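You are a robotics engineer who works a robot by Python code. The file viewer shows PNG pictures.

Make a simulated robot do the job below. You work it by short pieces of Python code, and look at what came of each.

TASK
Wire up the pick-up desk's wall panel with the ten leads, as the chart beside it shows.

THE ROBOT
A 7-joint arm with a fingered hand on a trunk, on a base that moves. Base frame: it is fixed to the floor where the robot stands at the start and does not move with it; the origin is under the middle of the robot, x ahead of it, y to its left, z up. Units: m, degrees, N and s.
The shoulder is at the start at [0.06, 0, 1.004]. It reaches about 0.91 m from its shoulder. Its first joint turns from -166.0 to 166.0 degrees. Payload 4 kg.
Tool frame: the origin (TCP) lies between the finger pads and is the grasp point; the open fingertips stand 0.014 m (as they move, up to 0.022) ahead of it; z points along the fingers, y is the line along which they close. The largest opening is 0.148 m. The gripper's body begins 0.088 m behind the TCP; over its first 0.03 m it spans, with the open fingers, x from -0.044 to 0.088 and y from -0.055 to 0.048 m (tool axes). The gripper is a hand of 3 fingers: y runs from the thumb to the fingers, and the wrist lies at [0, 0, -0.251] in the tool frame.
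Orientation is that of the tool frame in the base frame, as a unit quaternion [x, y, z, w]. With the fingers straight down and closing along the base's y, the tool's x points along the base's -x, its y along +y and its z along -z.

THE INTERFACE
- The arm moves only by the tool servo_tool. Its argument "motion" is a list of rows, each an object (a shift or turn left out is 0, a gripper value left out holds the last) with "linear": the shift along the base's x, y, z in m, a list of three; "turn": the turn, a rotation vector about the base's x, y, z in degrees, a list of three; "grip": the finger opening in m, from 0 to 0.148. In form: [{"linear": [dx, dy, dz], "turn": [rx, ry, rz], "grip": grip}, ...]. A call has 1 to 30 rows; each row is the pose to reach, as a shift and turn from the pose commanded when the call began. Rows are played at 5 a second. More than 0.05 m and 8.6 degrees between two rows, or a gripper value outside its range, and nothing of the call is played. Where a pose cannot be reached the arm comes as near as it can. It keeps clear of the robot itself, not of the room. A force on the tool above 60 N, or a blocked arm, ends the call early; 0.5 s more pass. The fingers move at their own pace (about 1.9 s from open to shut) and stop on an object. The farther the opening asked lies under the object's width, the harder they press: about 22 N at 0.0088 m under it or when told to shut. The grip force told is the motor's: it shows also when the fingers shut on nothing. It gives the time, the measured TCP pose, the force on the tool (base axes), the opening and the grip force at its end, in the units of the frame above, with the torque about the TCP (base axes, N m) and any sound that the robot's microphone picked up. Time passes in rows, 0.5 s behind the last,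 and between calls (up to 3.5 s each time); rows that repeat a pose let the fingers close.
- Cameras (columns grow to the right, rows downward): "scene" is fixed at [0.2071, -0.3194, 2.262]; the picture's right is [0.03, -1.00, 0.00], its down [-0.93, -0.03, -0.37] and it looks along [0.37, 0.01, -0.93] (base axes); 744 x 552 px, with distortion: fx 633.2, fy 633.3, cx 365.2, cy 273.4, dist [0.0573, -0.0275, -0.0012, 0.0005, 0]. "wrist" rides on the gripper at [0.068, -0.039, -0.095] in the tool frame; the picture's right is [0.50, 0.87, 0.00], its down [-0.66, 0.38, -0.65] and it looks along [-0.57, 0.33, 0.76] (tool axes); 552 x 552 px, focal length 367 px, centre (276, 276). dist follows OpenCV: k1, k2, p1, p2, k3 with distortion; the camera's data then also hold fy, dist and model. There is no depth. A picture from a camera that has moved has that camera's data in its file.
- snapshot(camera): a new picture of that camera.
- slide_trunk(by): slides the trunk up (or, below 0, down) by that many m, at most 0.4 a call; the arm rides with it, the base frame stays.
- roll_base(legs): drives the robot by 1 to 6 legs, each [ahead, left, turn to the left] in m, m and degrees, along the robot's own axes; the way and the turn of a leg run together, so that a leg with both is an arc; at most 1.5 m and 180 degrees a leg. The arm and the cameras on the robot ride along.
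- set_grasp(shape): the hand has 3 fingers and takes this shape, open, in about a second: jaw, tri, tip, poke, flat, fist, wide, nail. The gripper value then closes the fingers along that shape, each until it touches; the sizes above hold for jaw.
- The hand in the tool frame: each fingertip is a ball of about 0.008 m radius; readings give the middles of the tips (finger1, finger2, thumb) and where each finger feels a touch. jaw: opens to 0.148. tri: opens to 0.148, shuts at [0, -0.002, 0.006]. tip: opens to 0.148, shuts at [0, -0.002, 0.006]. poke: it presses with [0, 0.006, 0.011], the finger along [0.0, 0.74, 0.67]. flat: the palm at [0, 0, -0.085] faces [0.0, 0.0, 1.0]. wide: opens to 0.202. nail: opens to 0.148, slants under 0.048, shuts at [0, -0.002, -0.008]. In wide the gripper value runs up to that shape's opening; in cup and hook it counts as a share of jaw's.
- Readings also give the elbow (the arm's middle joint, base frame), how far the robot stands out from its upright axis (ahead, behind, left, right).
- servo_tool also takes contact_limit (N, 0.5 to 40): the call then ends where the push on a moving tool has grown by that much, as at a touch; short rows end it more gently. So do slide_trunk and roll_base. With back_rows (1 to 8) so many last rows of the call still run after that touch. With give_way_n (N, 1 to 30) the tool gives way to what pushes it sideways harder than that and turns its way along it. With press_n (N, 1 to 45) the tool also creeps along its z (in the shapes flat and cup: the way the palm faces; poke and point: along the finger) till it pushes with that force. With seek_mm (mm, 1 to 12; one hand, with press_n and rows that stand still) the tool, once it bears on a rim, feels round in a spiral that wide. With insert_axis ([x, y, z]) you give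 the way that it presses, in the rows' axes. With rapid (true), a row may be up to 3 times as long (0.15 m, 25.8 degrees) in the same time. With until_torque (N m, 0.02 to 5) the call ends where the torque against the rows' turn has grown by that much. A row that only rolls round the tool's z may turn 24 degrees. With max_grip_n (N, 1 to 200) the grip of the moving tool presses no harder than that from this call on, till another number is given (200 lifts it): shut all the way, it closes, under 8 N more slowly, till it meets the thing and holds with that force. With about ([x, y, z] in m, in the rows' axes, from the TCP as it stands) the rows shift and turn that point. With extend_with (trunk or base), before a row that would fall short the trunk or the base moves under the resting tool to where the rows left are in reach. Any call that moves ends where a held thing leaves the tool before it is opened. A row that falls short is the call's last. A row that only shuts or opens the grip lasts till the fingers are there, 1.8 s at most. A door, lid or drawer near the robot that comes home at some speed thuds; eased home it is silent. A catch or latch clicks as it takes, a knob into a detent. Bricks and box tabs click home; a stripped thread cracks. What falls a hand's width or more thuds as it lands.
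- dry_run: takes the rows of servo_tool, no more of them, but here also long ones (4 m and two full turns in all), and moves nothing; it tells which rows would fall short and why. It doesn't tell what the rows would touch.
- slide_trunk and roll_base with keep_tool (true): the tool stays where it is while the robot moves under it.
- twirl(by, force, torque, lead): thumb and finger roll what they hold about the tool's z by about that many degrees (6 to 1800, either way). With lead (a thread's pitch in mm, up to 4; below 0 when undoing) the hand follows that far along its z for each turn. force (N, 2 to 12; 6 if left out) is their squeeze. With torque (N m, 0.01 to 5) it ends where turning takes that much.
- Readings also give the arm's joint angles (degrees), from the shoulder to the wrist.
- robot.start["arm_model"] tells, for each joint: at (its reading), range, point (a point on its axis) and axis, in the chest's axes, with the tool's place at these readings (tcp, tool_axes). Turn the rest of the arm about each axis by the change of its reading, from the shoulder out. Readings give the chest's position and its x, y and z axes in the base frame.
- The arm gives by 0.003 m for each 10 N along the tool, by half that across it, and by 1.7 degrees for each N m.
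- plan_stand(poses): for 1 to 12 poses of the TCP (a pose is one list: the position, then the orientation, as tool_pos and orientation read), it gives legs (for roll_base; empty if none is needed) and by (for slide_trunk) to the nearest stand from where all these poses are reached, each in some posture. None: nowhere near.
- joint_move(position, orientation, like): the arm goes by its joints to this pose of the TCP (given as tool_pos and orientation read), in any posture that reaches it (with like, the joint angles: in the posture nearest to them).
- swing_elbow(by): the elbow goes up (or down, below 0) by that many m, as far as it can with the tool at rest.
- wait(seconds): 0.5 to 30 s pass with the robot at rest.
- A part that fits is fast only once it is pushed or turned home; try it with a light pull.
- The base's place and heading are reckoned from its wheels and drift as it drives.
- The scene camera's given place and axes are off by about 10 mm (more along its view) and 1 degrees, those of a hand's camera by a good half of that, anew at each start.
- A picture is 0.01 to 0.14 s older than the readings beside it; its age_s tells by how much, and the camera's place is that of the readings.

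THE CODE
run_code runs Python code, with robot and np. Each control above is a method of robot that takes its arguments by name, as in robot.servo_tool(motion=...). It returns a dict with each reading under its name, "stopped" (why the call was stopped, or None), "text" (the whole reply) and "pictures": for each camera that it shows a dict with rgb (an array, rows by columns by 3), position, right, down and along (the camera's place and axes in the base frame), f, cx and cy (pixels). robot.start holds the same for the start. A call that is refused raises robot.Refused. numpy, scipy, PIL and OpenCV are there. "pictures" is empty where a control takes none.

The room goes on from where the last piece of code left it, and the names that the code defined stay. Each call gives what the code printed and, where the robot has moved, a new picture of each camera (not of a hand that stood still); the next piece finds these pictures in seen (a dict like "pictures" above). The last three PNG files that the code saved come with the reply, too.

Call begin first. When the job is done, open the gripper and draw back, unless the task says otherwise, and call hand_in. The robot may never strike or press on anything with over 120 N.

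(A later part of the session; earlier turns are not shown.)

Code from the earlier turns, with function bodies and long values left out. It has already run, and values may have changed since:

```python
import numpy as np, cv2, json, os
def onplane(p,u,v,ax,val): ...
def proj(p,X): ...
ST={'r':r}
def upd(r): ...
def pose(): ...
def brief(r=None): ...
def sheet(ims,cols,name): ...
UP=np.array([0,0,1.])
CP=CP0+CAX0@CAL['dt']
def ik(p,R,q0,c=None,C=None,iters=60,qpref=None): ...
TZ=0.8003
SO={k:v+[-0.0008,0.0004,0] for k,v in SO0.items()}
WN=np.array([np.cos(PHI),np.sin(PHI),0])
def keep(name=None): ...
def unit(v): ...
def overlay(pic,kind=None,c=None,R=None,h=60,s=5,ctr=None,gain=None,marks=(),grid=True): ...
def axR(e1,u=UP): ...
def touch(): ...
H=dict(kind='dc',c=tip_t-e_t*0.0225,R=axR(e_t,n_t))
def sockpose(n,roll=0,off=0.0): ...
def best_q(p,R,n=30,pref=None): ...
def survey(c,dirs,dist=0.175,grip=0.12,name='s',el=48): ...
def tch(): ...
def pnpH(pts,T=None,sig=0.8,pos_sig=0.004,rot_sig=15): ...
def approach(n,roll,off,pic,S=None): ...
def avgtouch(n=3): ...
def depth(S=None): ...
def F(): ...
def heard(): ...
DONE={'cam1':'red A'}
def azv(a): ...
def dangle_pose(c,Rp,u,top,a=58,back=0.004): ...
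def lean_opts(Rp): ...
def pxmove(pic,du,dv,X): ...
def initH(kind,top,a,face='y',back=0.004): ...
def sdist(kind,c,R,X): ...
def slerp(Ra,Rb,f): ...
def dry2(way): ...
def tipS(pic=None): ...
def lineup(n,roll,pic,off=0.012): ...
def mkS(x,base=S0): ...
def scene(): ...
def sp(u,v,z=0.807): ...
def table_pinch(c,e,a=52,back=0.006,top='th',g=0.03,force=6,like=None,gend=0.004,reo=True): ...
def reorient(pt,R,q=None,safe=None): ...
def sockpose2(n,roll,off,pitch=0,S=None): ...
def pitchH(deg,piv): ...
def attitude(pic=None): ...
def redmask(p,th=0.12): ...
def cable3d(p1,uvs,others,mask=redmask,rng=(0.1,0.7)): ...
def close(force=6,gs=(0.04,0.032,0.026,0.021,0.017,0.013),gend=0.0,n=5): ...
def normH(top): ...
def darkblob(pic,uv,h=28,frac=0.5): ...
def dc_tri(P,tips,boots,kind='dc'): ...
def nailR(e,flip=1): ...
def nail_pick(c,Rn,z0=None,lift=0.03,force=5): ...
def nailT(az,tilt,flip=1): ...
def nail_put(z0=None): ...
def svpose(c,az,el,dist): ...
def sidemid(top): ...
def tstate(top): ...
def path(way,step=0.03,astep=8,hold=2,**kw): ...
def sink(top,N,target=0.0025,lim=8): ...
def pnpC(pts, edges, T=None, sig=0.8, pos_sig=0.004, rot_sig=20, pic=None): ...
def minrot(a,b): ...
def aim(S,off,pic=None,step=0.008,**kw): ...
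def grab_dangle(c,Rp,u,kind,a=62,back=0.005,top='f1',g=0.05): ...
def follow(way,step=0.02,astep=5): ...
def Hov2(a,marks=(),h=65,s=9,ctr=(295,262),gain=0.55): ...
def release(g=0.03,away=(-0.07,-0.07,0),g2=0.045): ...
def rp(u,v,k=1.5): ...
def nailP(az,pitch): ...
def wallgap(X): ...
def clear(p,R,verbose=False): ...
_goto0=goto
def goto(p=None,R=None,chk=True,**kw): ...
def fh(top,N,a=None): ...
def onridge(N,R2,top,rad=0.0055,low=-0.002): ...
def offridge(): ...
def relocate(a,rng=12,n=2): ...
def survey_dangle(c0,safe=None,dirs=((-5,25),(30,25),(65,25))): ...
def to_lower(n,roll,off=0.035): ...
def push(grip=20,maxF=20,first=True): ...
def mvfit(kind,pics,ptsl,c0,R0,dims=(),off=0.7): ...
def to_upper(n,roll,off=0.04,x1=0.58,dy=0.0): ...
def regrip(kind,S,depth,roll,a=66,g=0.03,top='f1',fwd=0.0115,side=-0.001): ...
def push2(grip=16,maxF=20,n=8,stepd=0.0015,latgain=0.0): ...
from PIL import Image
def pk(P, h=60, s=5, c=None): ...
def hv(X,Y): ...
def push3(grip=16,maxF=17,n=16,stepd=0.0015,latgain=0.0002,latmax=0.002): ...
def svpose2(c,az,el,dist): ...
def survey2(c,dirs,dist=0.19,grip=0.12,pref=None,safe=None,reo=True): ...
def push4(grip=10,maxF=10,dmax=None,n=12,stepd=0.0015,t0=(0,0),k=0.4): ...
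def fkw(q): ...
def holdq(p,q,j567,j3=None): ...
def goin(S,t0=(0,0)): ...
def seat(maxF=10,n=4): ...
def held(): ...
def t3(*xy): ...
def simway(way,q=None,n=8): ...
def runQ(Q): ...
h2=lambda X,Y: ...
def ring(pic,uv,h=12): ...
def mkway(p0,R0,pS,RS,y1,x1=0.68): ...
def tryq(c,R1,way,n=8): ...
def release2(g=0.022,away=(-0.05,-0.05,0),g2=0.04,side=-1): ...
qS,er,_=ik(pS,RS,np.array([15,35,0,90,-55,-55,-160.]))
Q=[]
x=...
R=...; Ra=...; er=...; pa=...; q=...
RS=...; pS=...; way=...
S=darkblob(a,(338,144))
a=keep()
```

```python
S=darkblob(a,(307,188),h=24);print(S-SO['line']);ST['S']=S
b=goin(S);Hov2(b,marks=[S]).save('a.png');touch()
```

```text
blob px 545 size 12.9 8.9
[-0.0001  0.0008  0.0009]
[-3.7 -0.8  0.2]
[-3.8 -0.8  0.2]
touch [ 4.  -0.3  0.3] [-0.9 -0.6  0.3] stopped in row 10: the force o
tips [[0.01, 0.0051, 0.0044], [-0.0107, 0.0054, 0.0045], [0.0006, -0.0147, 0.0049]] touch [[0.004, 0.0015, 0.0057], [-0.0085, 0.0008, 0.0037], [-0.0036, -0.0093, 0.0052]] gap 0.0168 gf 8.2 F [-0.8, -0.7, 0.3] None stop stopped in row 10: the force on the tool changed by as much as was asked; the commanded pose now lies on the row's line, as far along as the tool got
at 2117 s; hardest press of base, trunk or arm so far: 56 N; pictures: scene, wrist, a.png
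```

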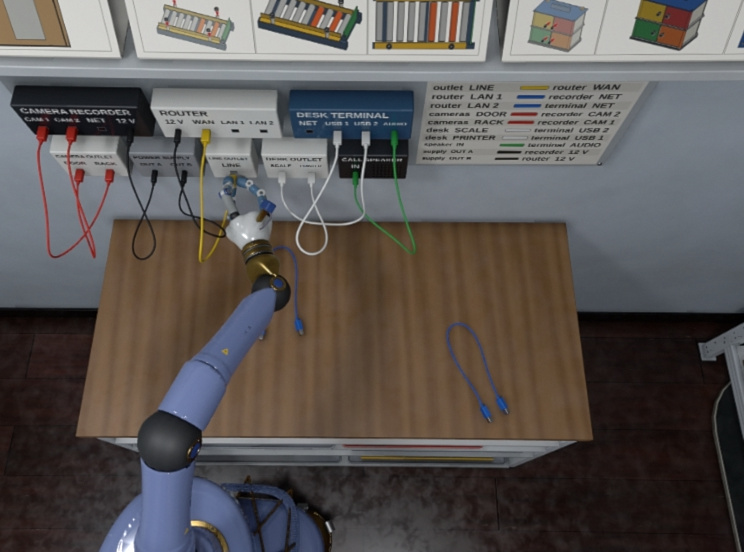

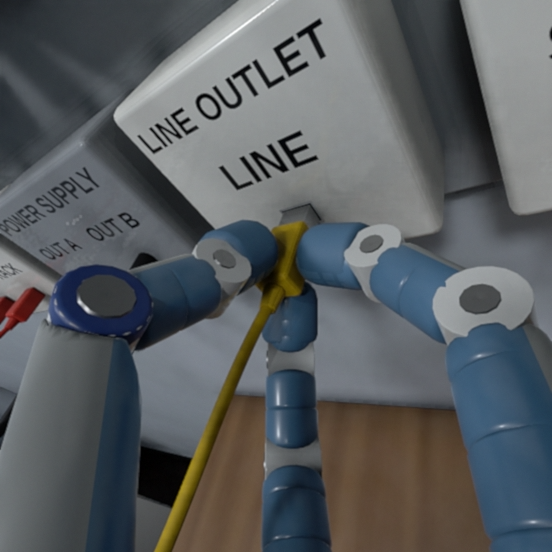

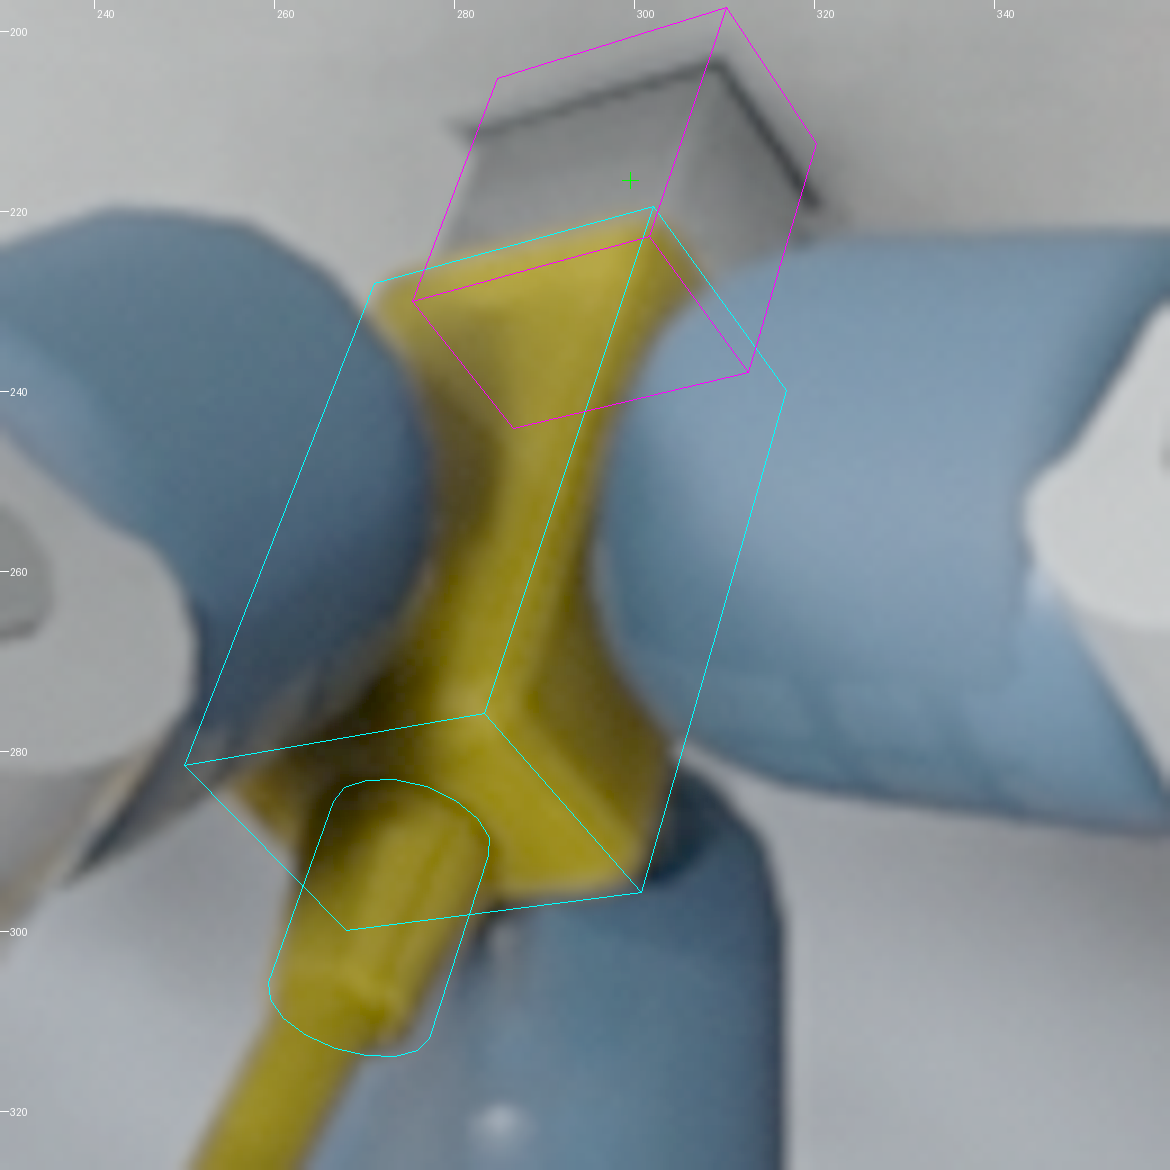

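```python
ok,b=push4(grip=16,maxF=18,t0=(-0.8,0.3),n=18,dmax=19,k=0.25)
if ok:
    seat(9);DONE['line']='yellow'
    j,k=release2(g=0.024,away=(-0.06,-0.03,-0.02))
    sheet([overlay(x,'rj',SO['line']-WN*0.0125,axR(WN,UP),h=60,s=6,gain=0.6) for x in (j,k)],2,'a.png')
else: Hov2(b,marks=[S]).save('a.png')
```

```text
start [ 4.4 -0.5  0.2] [ 0.1 -0.3  0.4]
0 [ 4.3 -0.6 -0.1] [-2.4 -0.7  0.7] 15.9 []  [[4.0, 2.7, 5.9], [-8.6, 1.2, 3.9], [-2.0, -8.9, 4.5]]
1 [ 4.5 -0.7  0.3] [-4.6 -0.4  1.1] 16.0 []  [[3.7, 1.5, 5.4], [-8.0, 1.5, 4.4], [-1.8, -8.9, 4.4]]
2 [ 5.2 -1.1  0.3] [-3.6 -1.  -0.5] 15.5 []  [[3.7, 1.7, 5.0], [-8.2, 1.1, 4.2], [-1.7, -9.3, 4.0]]
3 [ 7.4 -0.2  0.1] [-6.2 -1.3  0.1] 16.6 []  [[4.0, 2.2, 6.0], [-7.6, 1.2, 4.1], [-2.7, -9.2, 4.3]]
4 [ 7.6 -0.8  0.8] [-7.4 -1.4  0. ] 16.3 []  [[4.2, 2.4, 6.0], [-8.1, 2.4, 3.6], [-2.0, -9.9, 3.6]]
5 [ 7.9 -0.7  1.2] [-8.6 -1.1 -1.2] 16.5 []  [[4.5, 1.5, 6.2], [-7.8, 2.2, 4.4], [-2.5, -9.4, 3.3]]
6 [ 9.8 -0.9  2.1] [-11.7  -1.3  -1.9] 15.9 []  [[4.5, 2.8, 6.3], [-7.8, 2.3, 4.0], [-1.9, -8.7, 3.7]]
7 [10.2 -0.2  1.5] [-13.4  -1.2  -1.5] 16.4 []  [[3.8, 2.4, 4.9], [-8.5, 1.1, 4.4], [-1.7, -8.7, 4.1]]
8 [12.3 -1.4  1.2] [-9.  -1.6  0.4] 16.4 ['heard: snap']  [[4.4, 2.0, 5.3], [-7.6, 0.7, 3.8], [-2.2, -9.1, 3.8]]
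seated [13.3 -0.3 -0. ] [-4.6 -1.2  1.6]
[13.3 -0.5  0.2] [-7.1  0.1 -0.3] []
[14.2 -0.8  0.4] [-9.4 -0.6  0.1] []
eased [-2.3 -2.4  2.2]
open [ 0.3 -0.1  0.3] None
withdrawn None []
at 2138 s; hardest press of base, trunk or arm so far: 56 N; pictures: scene, wrist, a.png
```

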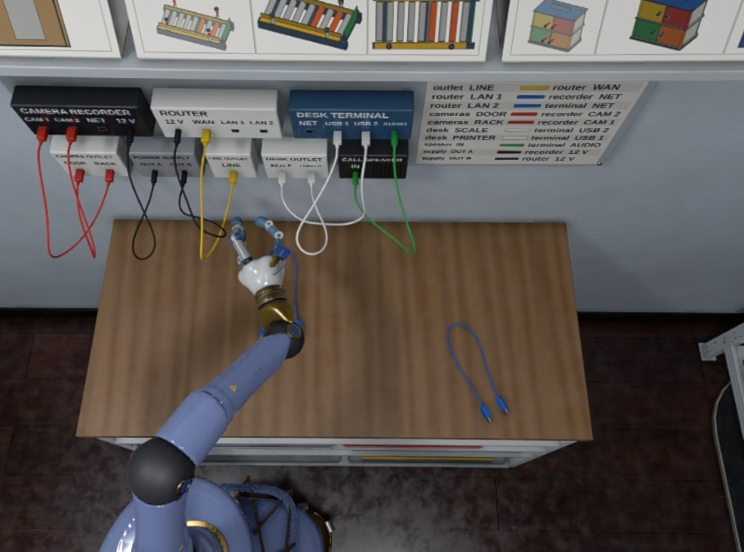

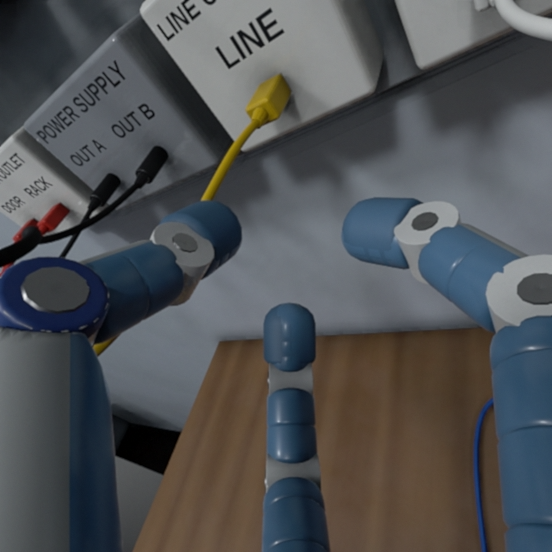

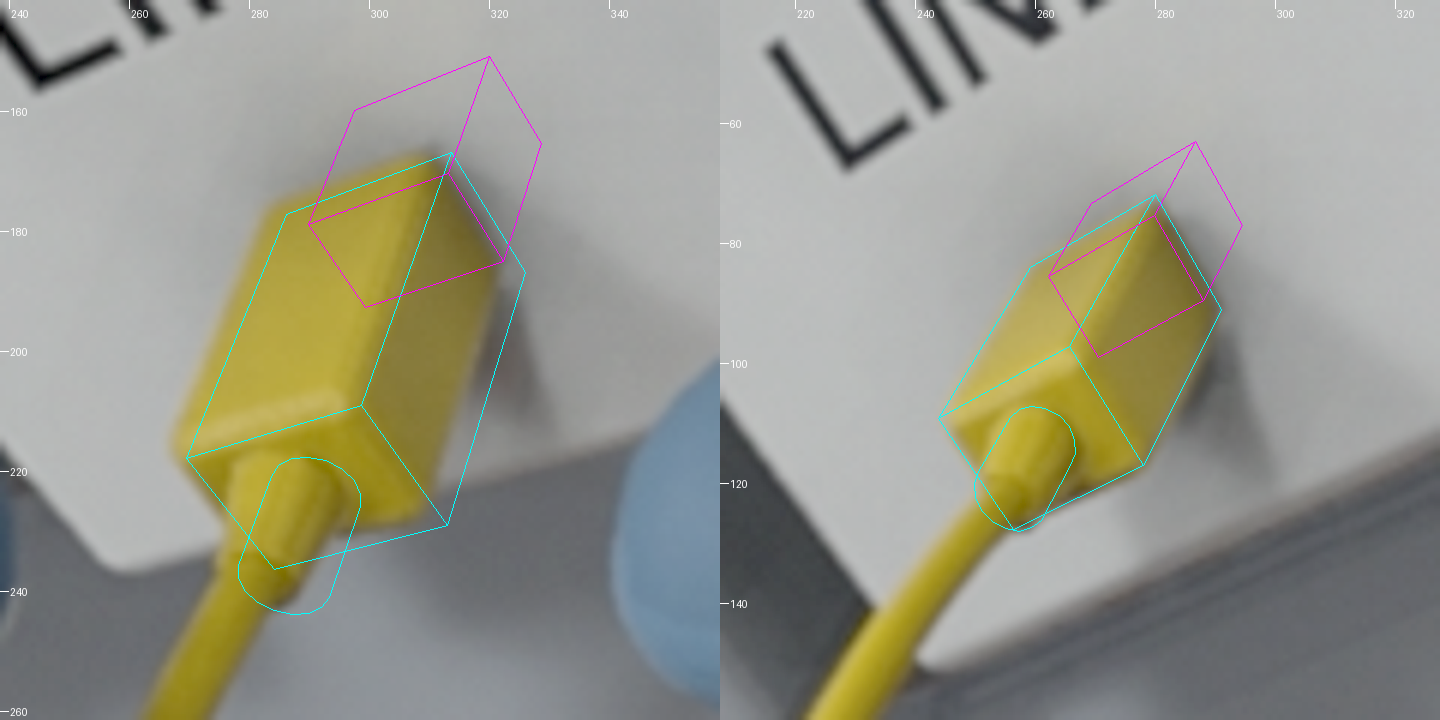

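```python
p,R=pose();goto([0.62,-0.03,1.0],R,grip=0.1)
sc=scene();bL=onplane(sc,262,328,2,TZ+0.007);bR=onplane(sc,299,325,2,TZ+0.007);print(bL,bR)
gm=(bL+bR)/2+[0,-0.008,0]
p,R=svpose(gm,-35,48,0.22);q=best_q(p,R,pref=[0,40,0,90,0,45,-10]);print(q)
reorient(p,R,q,safe=[0.55,-0.03,0.97])
P=survey(gm,[-35,0,40],dist=0.22,grip=0.13);brief()
sheet([overlay(p,ctr=proj(p,gm),h=105,s=3,gain=0.55) for p in P],3,'a.png')
```

```text
[ 0.6298 -0.0154  0.8073] [ 0.6418 -0.1033  0.8073]
[  6.1162  24.3026  -4.904   95.9356   1.7746  59.1021 -34.6043]
J [4.1, 14.2, -8.3, 94.8, 1.6, 70.5, -35.6] 
stop None pos [0.5825, -0.1057, 0.8833] q [-0.088, 0.996, 0.002, 0.008] F [-0.1, 0.6, 0.1] gap 0.129 gf 0.0 J [26.2, 26.7, 8.6, 92.3, -3.8, 60.5, -114.7]
at 2150 s; hardest press of base, trunk or arm so far: 56 N; pictures: scene, wrist, a.png
```

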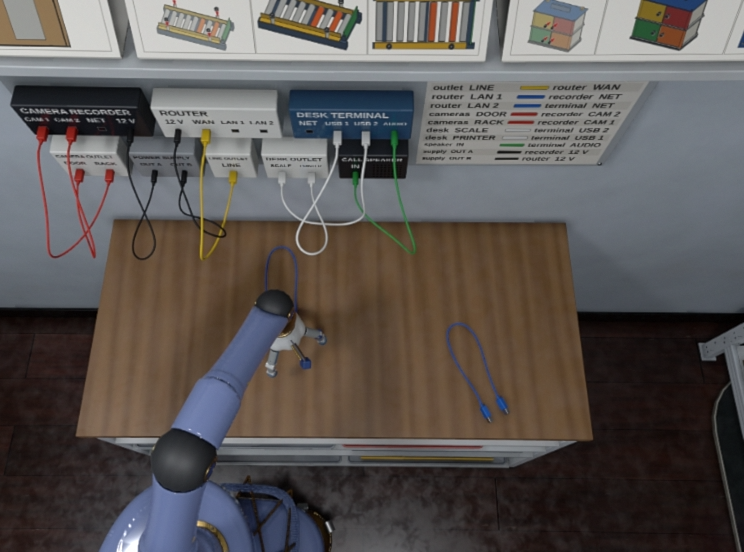

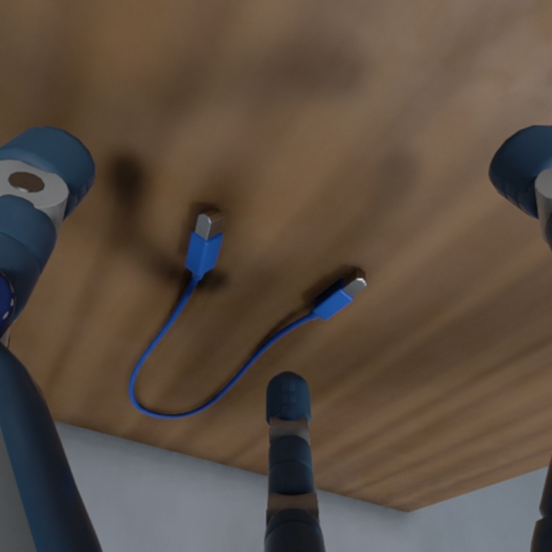

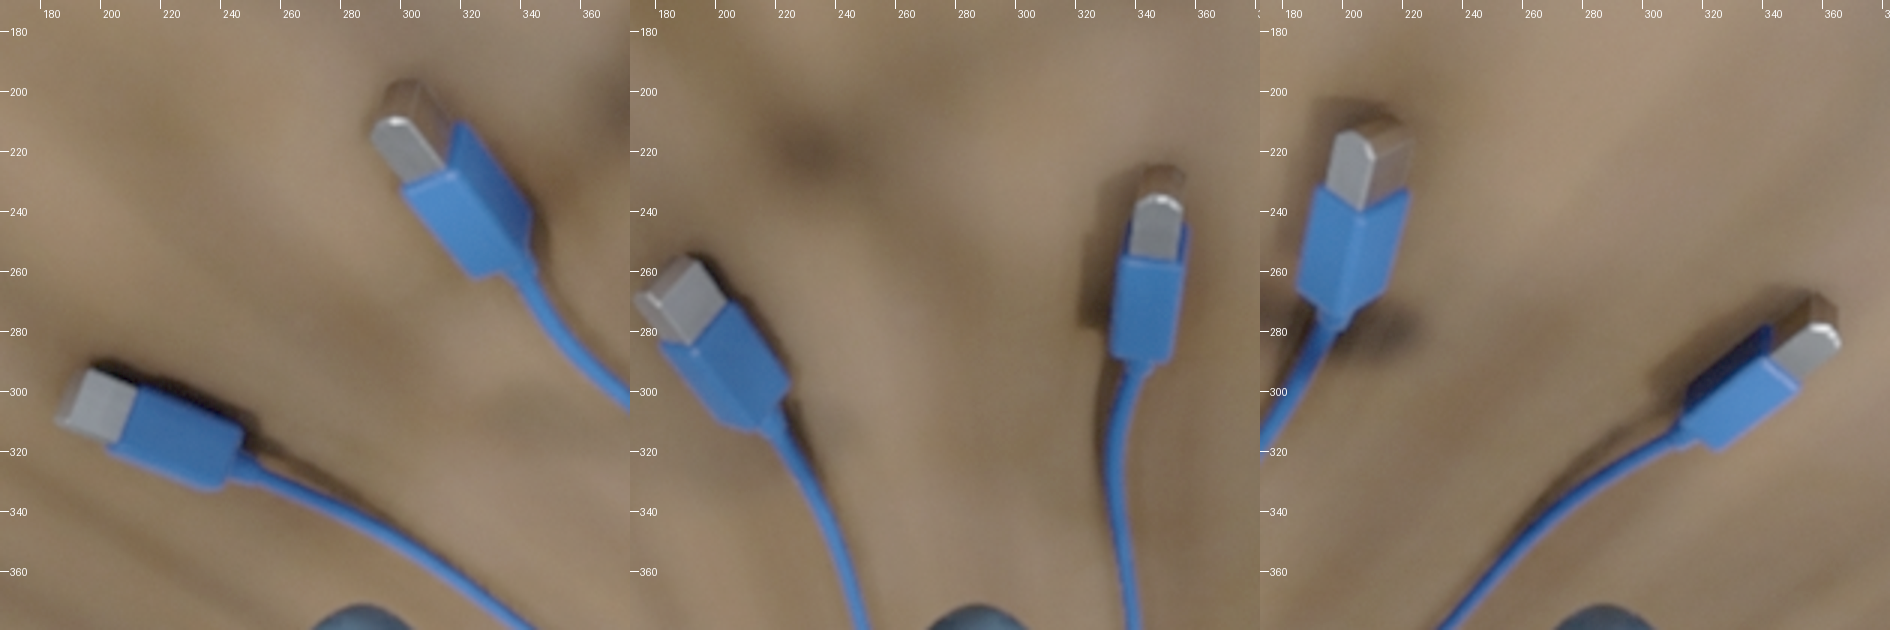

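```python
f=pk(P,h=105,s=3,c=gm)
A_,e1=t3((429,179),(1154,260),(1782,372));B_,e2=t3((500,267),(1141,359),(1698,433));print(A_,B_,np.round(e1,4),np.round(e2,4))
e=unit((A_-B_)*[1,1,0]);c=(A_+B_)/2;c[2]=TZ+0.007;az0=np.degrees(np.arctan2(e[1],e[0]));print(az0)
Rn=nailR(e)
goto([c[0],c[1],0.89],Rn,grip=0.05);brief()
upd(robot.set_grasp(shape='nail'));upd(robot.servo_tool(motion=[{'grip':0.022}]*6,max_grip_n=200))
i1,i2,i3=nail_pick(c,Rn,lift=0.025)
if held():
    goto([0.52,-0.05,0.93],nailR(azv(160)),step=0.02);held()
    upd(robot.slide_trunk(by=1.145-ST['r']['chest position'][2]));held()
    way=[(np.array([0.48,-0.14,1.22]),nailR(azv(120))),(np.array([0.46,-0.20,1.335]),nailR(azv(80))),(np.array([0.46,-0.24,1.335]),nailR(azv(50)))]
    print(dry2(way));follow(way,step=0.02,astep=6);held()
sheet([overlay(x,h=120,s=2,ctr=(290,290),gain=0.6) for x in (i1,i2,i3)],3,'a.png')
```

```text
[ 0.6162 -0.0297  0.814 ] [ 0.6409 -0.0292  0.8137] [0.0004 0.0006 0.0003] [0.0005 0.001  0.0006]
-178.97251397190558
stop None pos [0.6295, -0.0293, 0.8905] q [-0.008, 1.0, 0.001, -0.003] F [-0.2, 0.7, 0.7] gap 0.0689 gf 0.0 J [15.3, 31.8, 8.0, 82.7, -4.7, 66.1, -95.3]
z 0.004826056978163962 None
tips [[0.0166, 0.0092, -0.0083], [-0.0162, 0.0088, -0.008], [-0.0001, -0.019, -0.0076]] touch None gap 0.0213 gf 0.1 F [-0.5, 0.3, 0.2] [0.01, 0.23, 0.12] stop None
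z 0.00019999999999997797
tips [[0.012, 0.008, -0.0091], [-0.013, 0.0084, -0.0092], [0.0, -0.0168, -0.0082]] touch [[0.0106, 0.0017, -0.006], [-0.0108, 0.0031, -0.0073], [0.0003, -0.0111, -0.0079]] gap 0.016 gf 4.7 F [-0.7, 0.1, 3.6] [-0.22, -0.05, 2.82] stop None
z -0.0019000000000000128
tips [[0.0126, 0.0065, -0.0086], [-0.0124, 0.0071, -0.0077], [0.0007, -0.0166, -0.0081]] touch [[0.011, 0.0009, -0.0068], [-0.0103, 0.0031, -0.007], [-0.0003, -0.0096, -0.0091]] gap 0.0155 gf 4.6 F [-0.9, 0.4, -0.1] None stop None
[[11.0, 0.9, -6.8], [-10.3, 3.1, -7.0], [-0.3, -9.6, -9.1]] 0.0155 4.6 [14.9, 36.1, 8.1, 88.2, -5.7, 56.3, -94.3]
[[11.9, 1.2, -6.5], [-11.4, 2.0, -6.6], [0.9, -9.9, -8.6]] 0.0155 5.3 [18.2, 12.3, 4.1, 104.5, -1.3, 63.1, -81.5]
[[12.1, 0.7, -7.1], [-11.3, 2.3, -7.0], [-0.1, -10.4, -8.8]] 0.0155 4.7 [17.9, 12.5, 3.7, 104.3, -1.3, 63.4, -81.6]
every row is in reach
[[11.6, 1.2, -8.1], [-11.1, 2.1, -6.7], [0.1, -9.9, -9.9]] 5.3 0.0155 [0.4 0.2 0.4]
[[12.2, 0.5, -8.1], [-10.6, 2.9, -6.6], [-0.1, -10.0, -8.6]] 4.7 0.0155 [ 0.3 -0.8  0.5]
[[12.4, 0.7, -7.6], [-11.3, 1.9, -7.0], [-0.6, -10.0, -8.7]] 5.0 0.0155 [-0.2  0.1 -1.5]
[[12.4, 0.7, -7.6], [-11.3, 1.9, -7.0], [-0.6, -10.0, -8.7]] 0.0155 5.0 [30.4, 20.2, -17.8, 52.0, 6.3, 108.9, -2.7]
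at 2175 s; hardest press of base, trunk or arm so far: 56 N; pictures: scene, wrist, a.png
```

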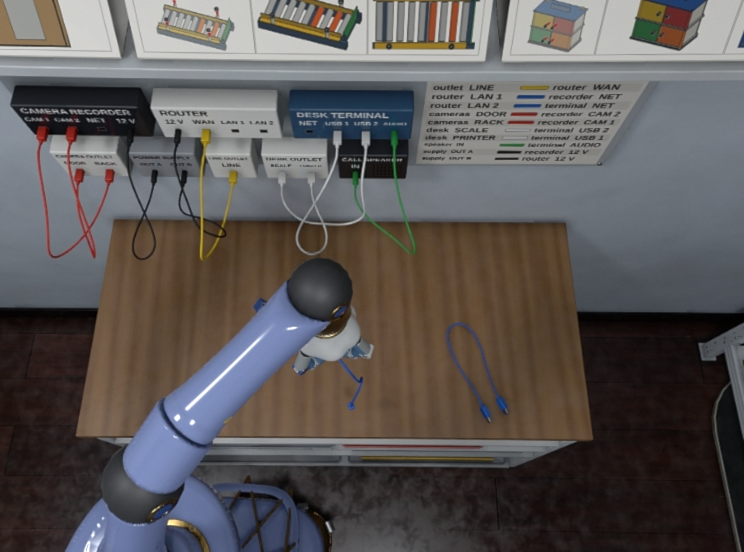

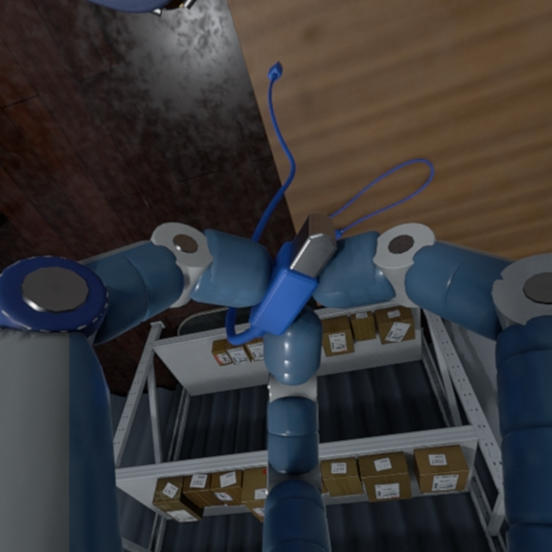

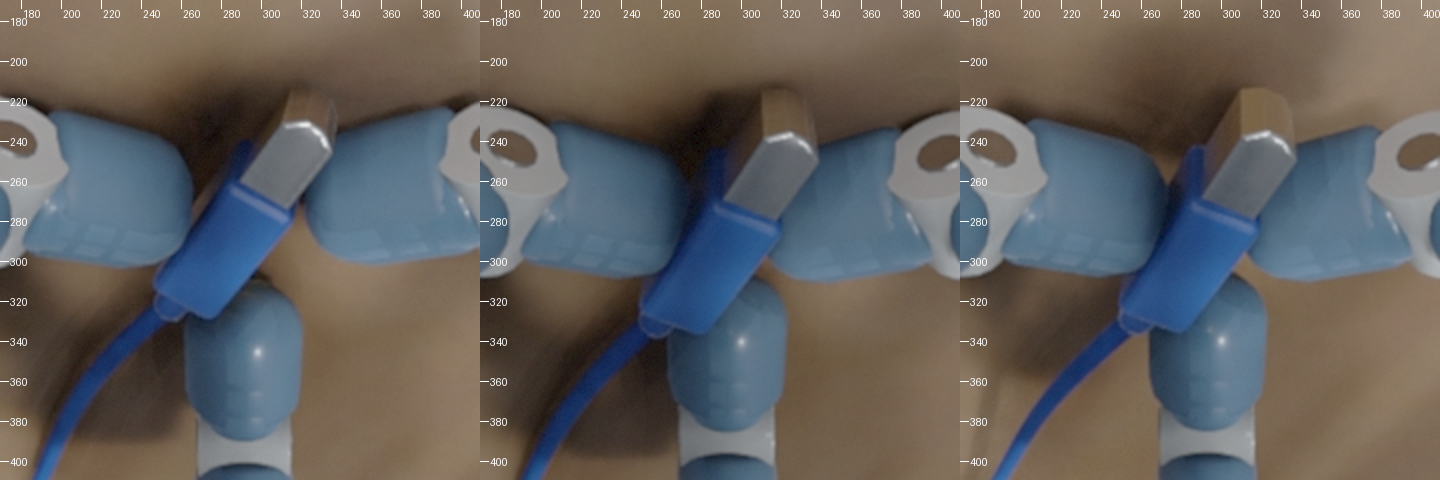

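```python
import inspect
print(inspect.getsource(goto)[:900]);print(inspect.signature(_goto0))
held();print(pose()[0])
sc=scene();k=keep()
Image.fromarray(sc['rgb']).resize((1488,1104),Image.BICUBIC).save('a.png')
Image.fromarray(k['rgb']).resize((1104,1104),Image.BICUBIC).save('b.png')
```

```text
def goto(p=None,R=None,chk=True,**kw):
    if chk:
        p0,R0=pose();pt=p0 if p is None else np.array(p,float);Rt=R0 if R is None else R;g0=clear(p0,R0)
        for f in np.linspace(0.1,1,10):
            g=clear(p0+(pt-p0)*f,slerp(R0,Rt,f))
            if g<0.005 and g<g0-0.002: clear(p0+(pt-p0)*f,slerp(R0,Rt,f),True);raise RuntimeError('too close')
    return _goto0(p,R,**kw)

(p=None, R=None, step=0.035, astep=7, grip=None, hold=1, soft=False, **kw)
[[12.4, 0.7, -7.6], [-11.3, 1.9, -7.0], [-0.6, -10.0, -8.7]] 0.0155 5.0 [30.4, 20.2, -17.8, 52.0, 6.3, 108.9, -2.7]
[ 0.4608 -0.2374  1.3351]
at 2178 s; hardest press of base, trunk or arm so far: 56 N; pictures: a.png, b.png
```

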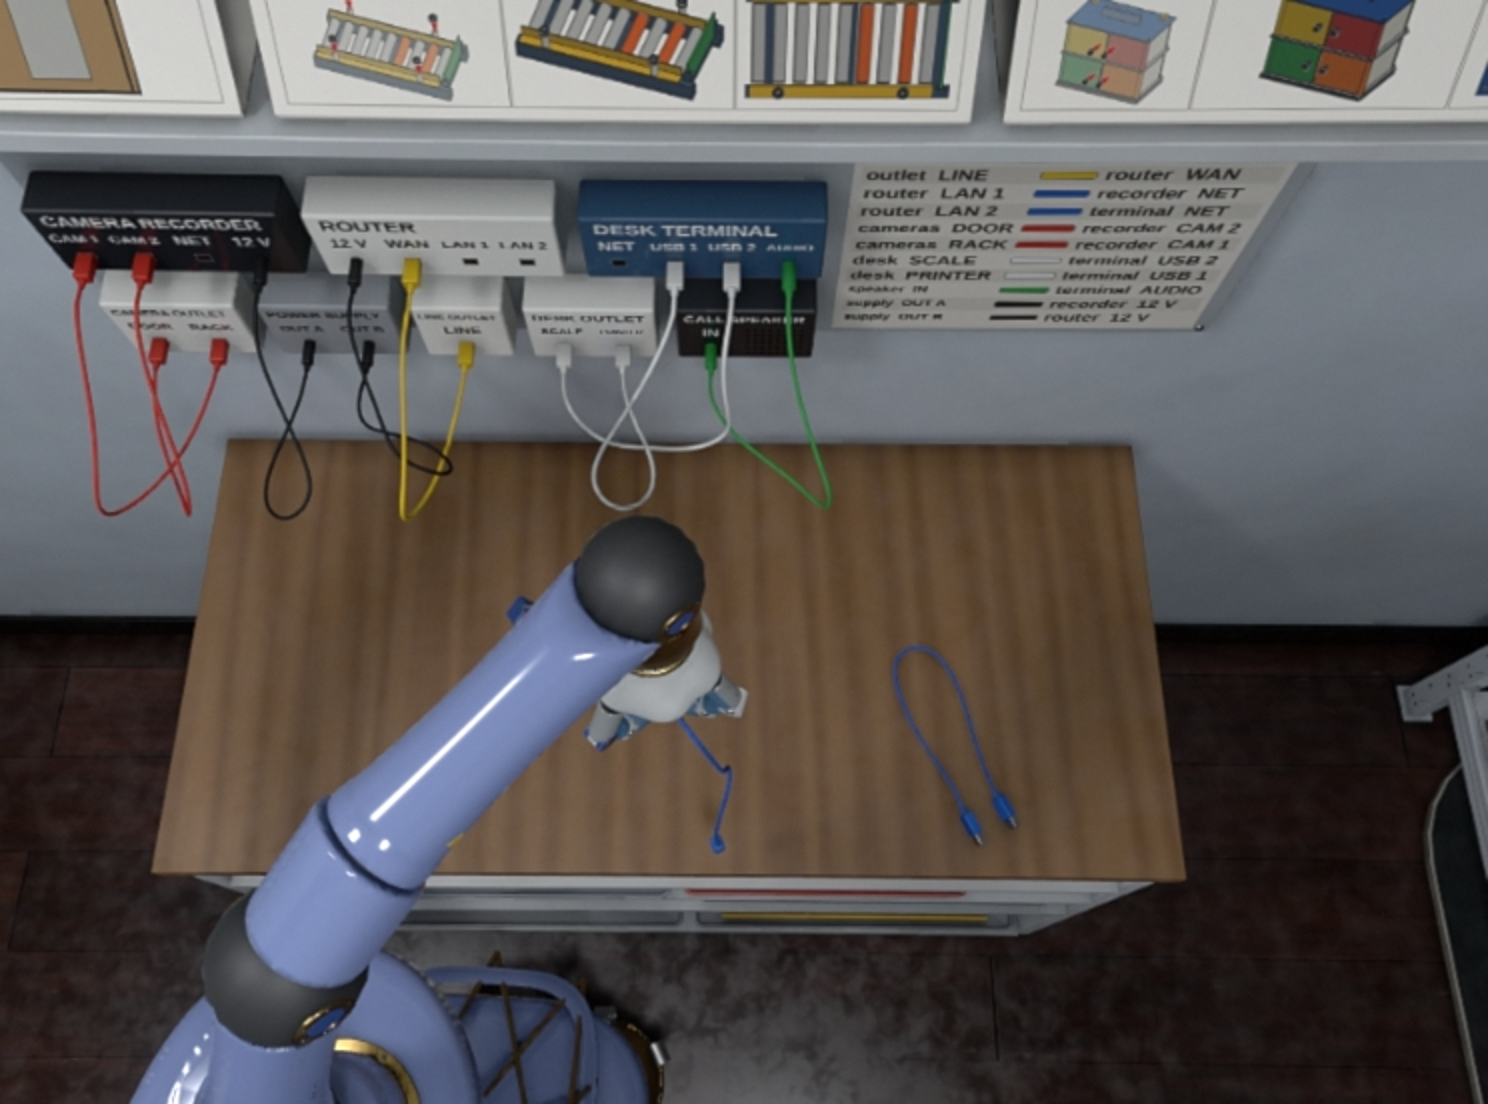

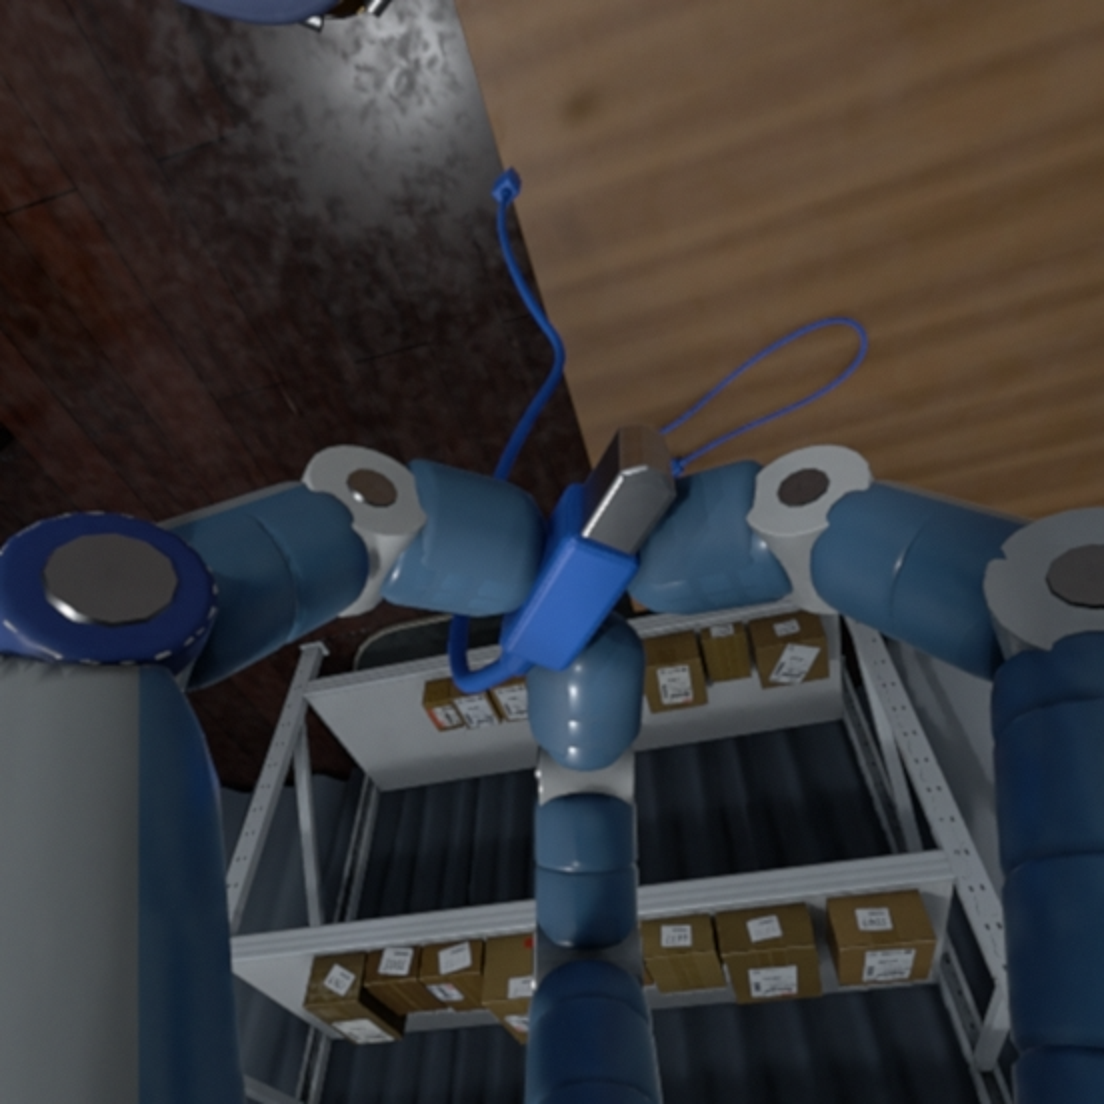

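```python
way=[(np.array(p),nailR(azv(h))) for p,h in [((0.52,-0.24,1.335),50),((0.52,-0.22,1.26),45),((0.56,-0.10,1.06),60),((0.54,0.02,0.93),80),((0.55,0.10,0.85),85),((0.555,0.15,0.818),85)]]
print(dry2(way))
follow(way[:2],step=0.02,astep=6)
sc=scene();Image.fromarray(sc['rgb']).resize((1488,1104),Image.BICUBIC).save('a.png')
```

```text
would fall short: row 2 (row 2: joint 6 at its end (1 is at the shoulder); short by 0.007 m and 0.0 degrees; another posture of the arm reaches the last pose; with extend_with the robot looks for a place from which the rows are in reach)
goto err 0.0074 0.3 [36.6, 31.7, -2.3, 32.6, 1.4, 115.7, 4.4]
[[12.4, 1.1, -7.4], [-10.0, 2.4, -7.1], [0.0, -10.3, -9.2]] 4.9 0.0153 [-0.3  0.5  0.3]
[[12.0, 1.6, -7.3], [-9.7, 3.4, -7.4], [-0.3, -10.7, -8.9]] 5.1 0.0153 [-0.8  0.1  0. ]
at 2181 s; hardest press of base, trunk or arm so far: 56 N; pictures: scene, wrist, a.png
```

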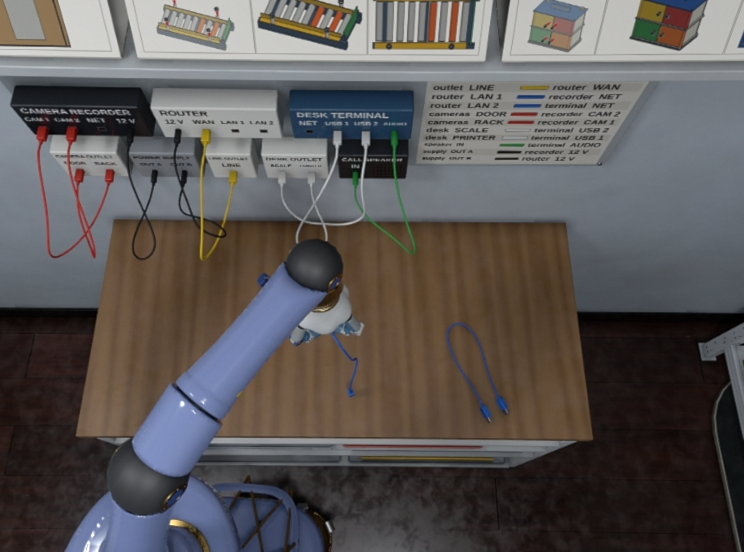

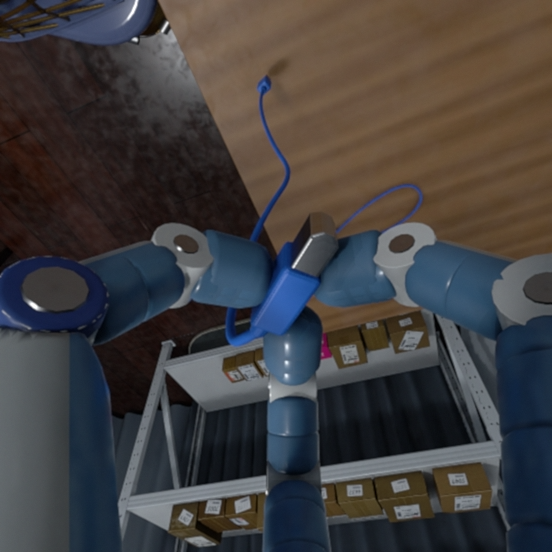

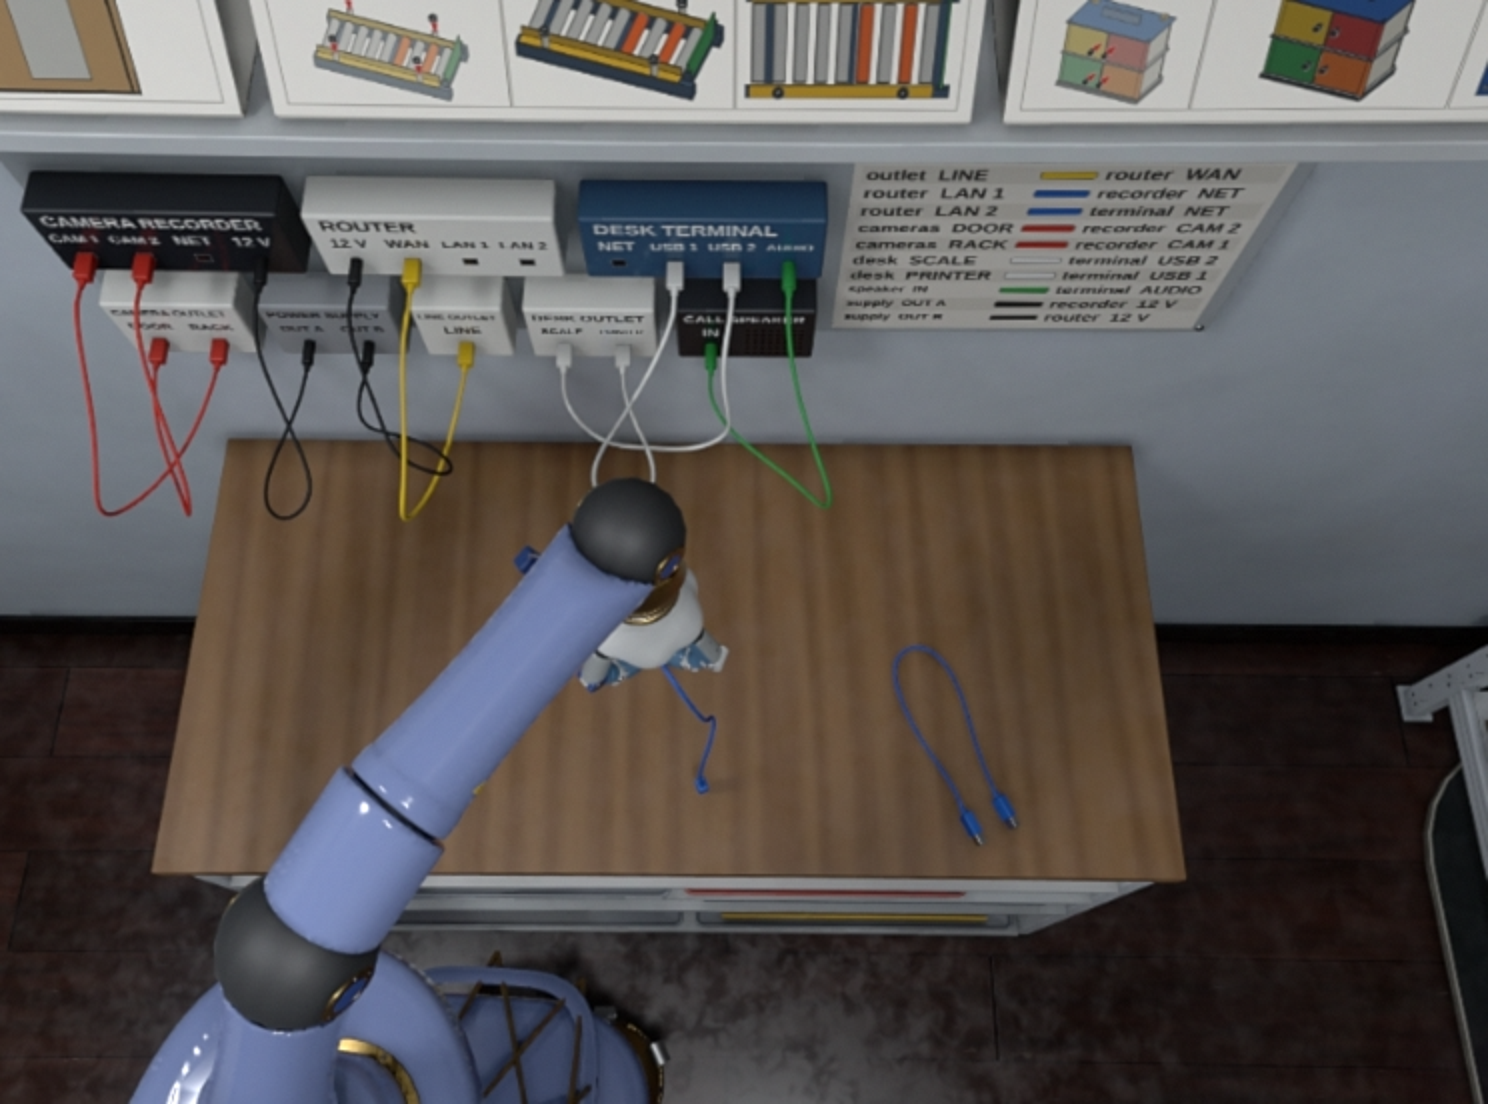

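```python
way[2]=(np.array([0.535,-0.10,1.06]),nailR(azv(60)))
follow(way[2:],step=0.02,astep=6)
held()
```

```text
[[12.0, 0.7, -8.5], [-10.4, 3.5, -8.0], [1.1, -10.1, -9.5]] 5.0 0.0153 [-0.2 -0.1  0.3]
[[12.7, 1.2, -7.5], [-9.2, 2.8, -7.9], [1.3, -10.1, -9.2]] 4.7 0.0155 [ 0.2 -0.1 -0.5]
[[11.9, 1.5, -7.0], [-10.4, 2.9, -8.2], [1.1, -10.0, -9.5]] 5.6 0.0155 [-0.1  0.  -0.2]
[[11.5, 0.9, -6.9], [-10.3, 2.7, -8.0], [0.9, -10.3, -9.6]] 5.2 0.0155 [-0.2  0.4 -0.1]
[[11.5, 0.9, -6.9], [-10.3, 2.7, -8.0], [0.9, -10.3, -9.6]] 0.0155 5.2 [-6.9, 48.4, 6.6, 105.7, -11.0, 26.2, 28.3]
at 2191 s; hardest press of base, trunk or arm so far: 56 N; pictures: scene, wrist
```

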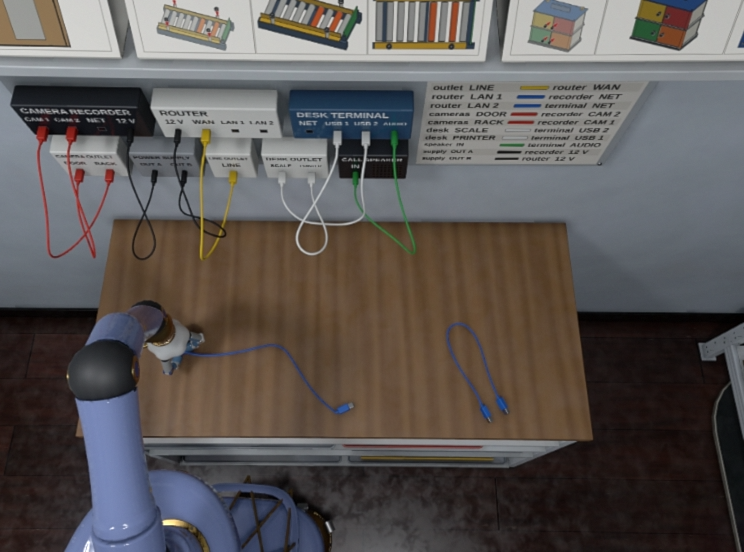

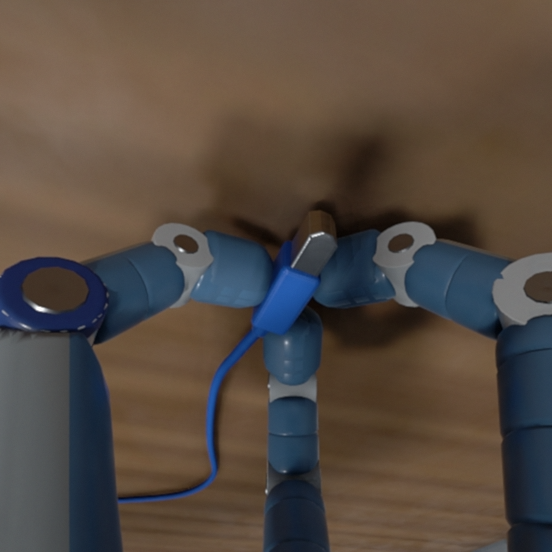

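```python
i=nail_put()
upd(robot.set_grasp(shape='jaw'))
upd(robot.servo_tool(motion=[{'grip':0.1}]*4))
k=keep()
sheet([overlay(i,ctr=(290,280),h=110,s=4),overlay(k,ctr=(276,230),h=110,s=4)],2,'a.png')
print(pose()[0],ST['r']['joint angles'])
```

```text
z 0.0021999999999999797
[0.5549 0.153  0.8615] [-6.2, 42.2, 7.6, 107.1, -9.7, 30.9, 27.7]
at 2199 s; hardest press of base, trunk or arm so far: 56 N; pictures: scene, wrist, a.png
```

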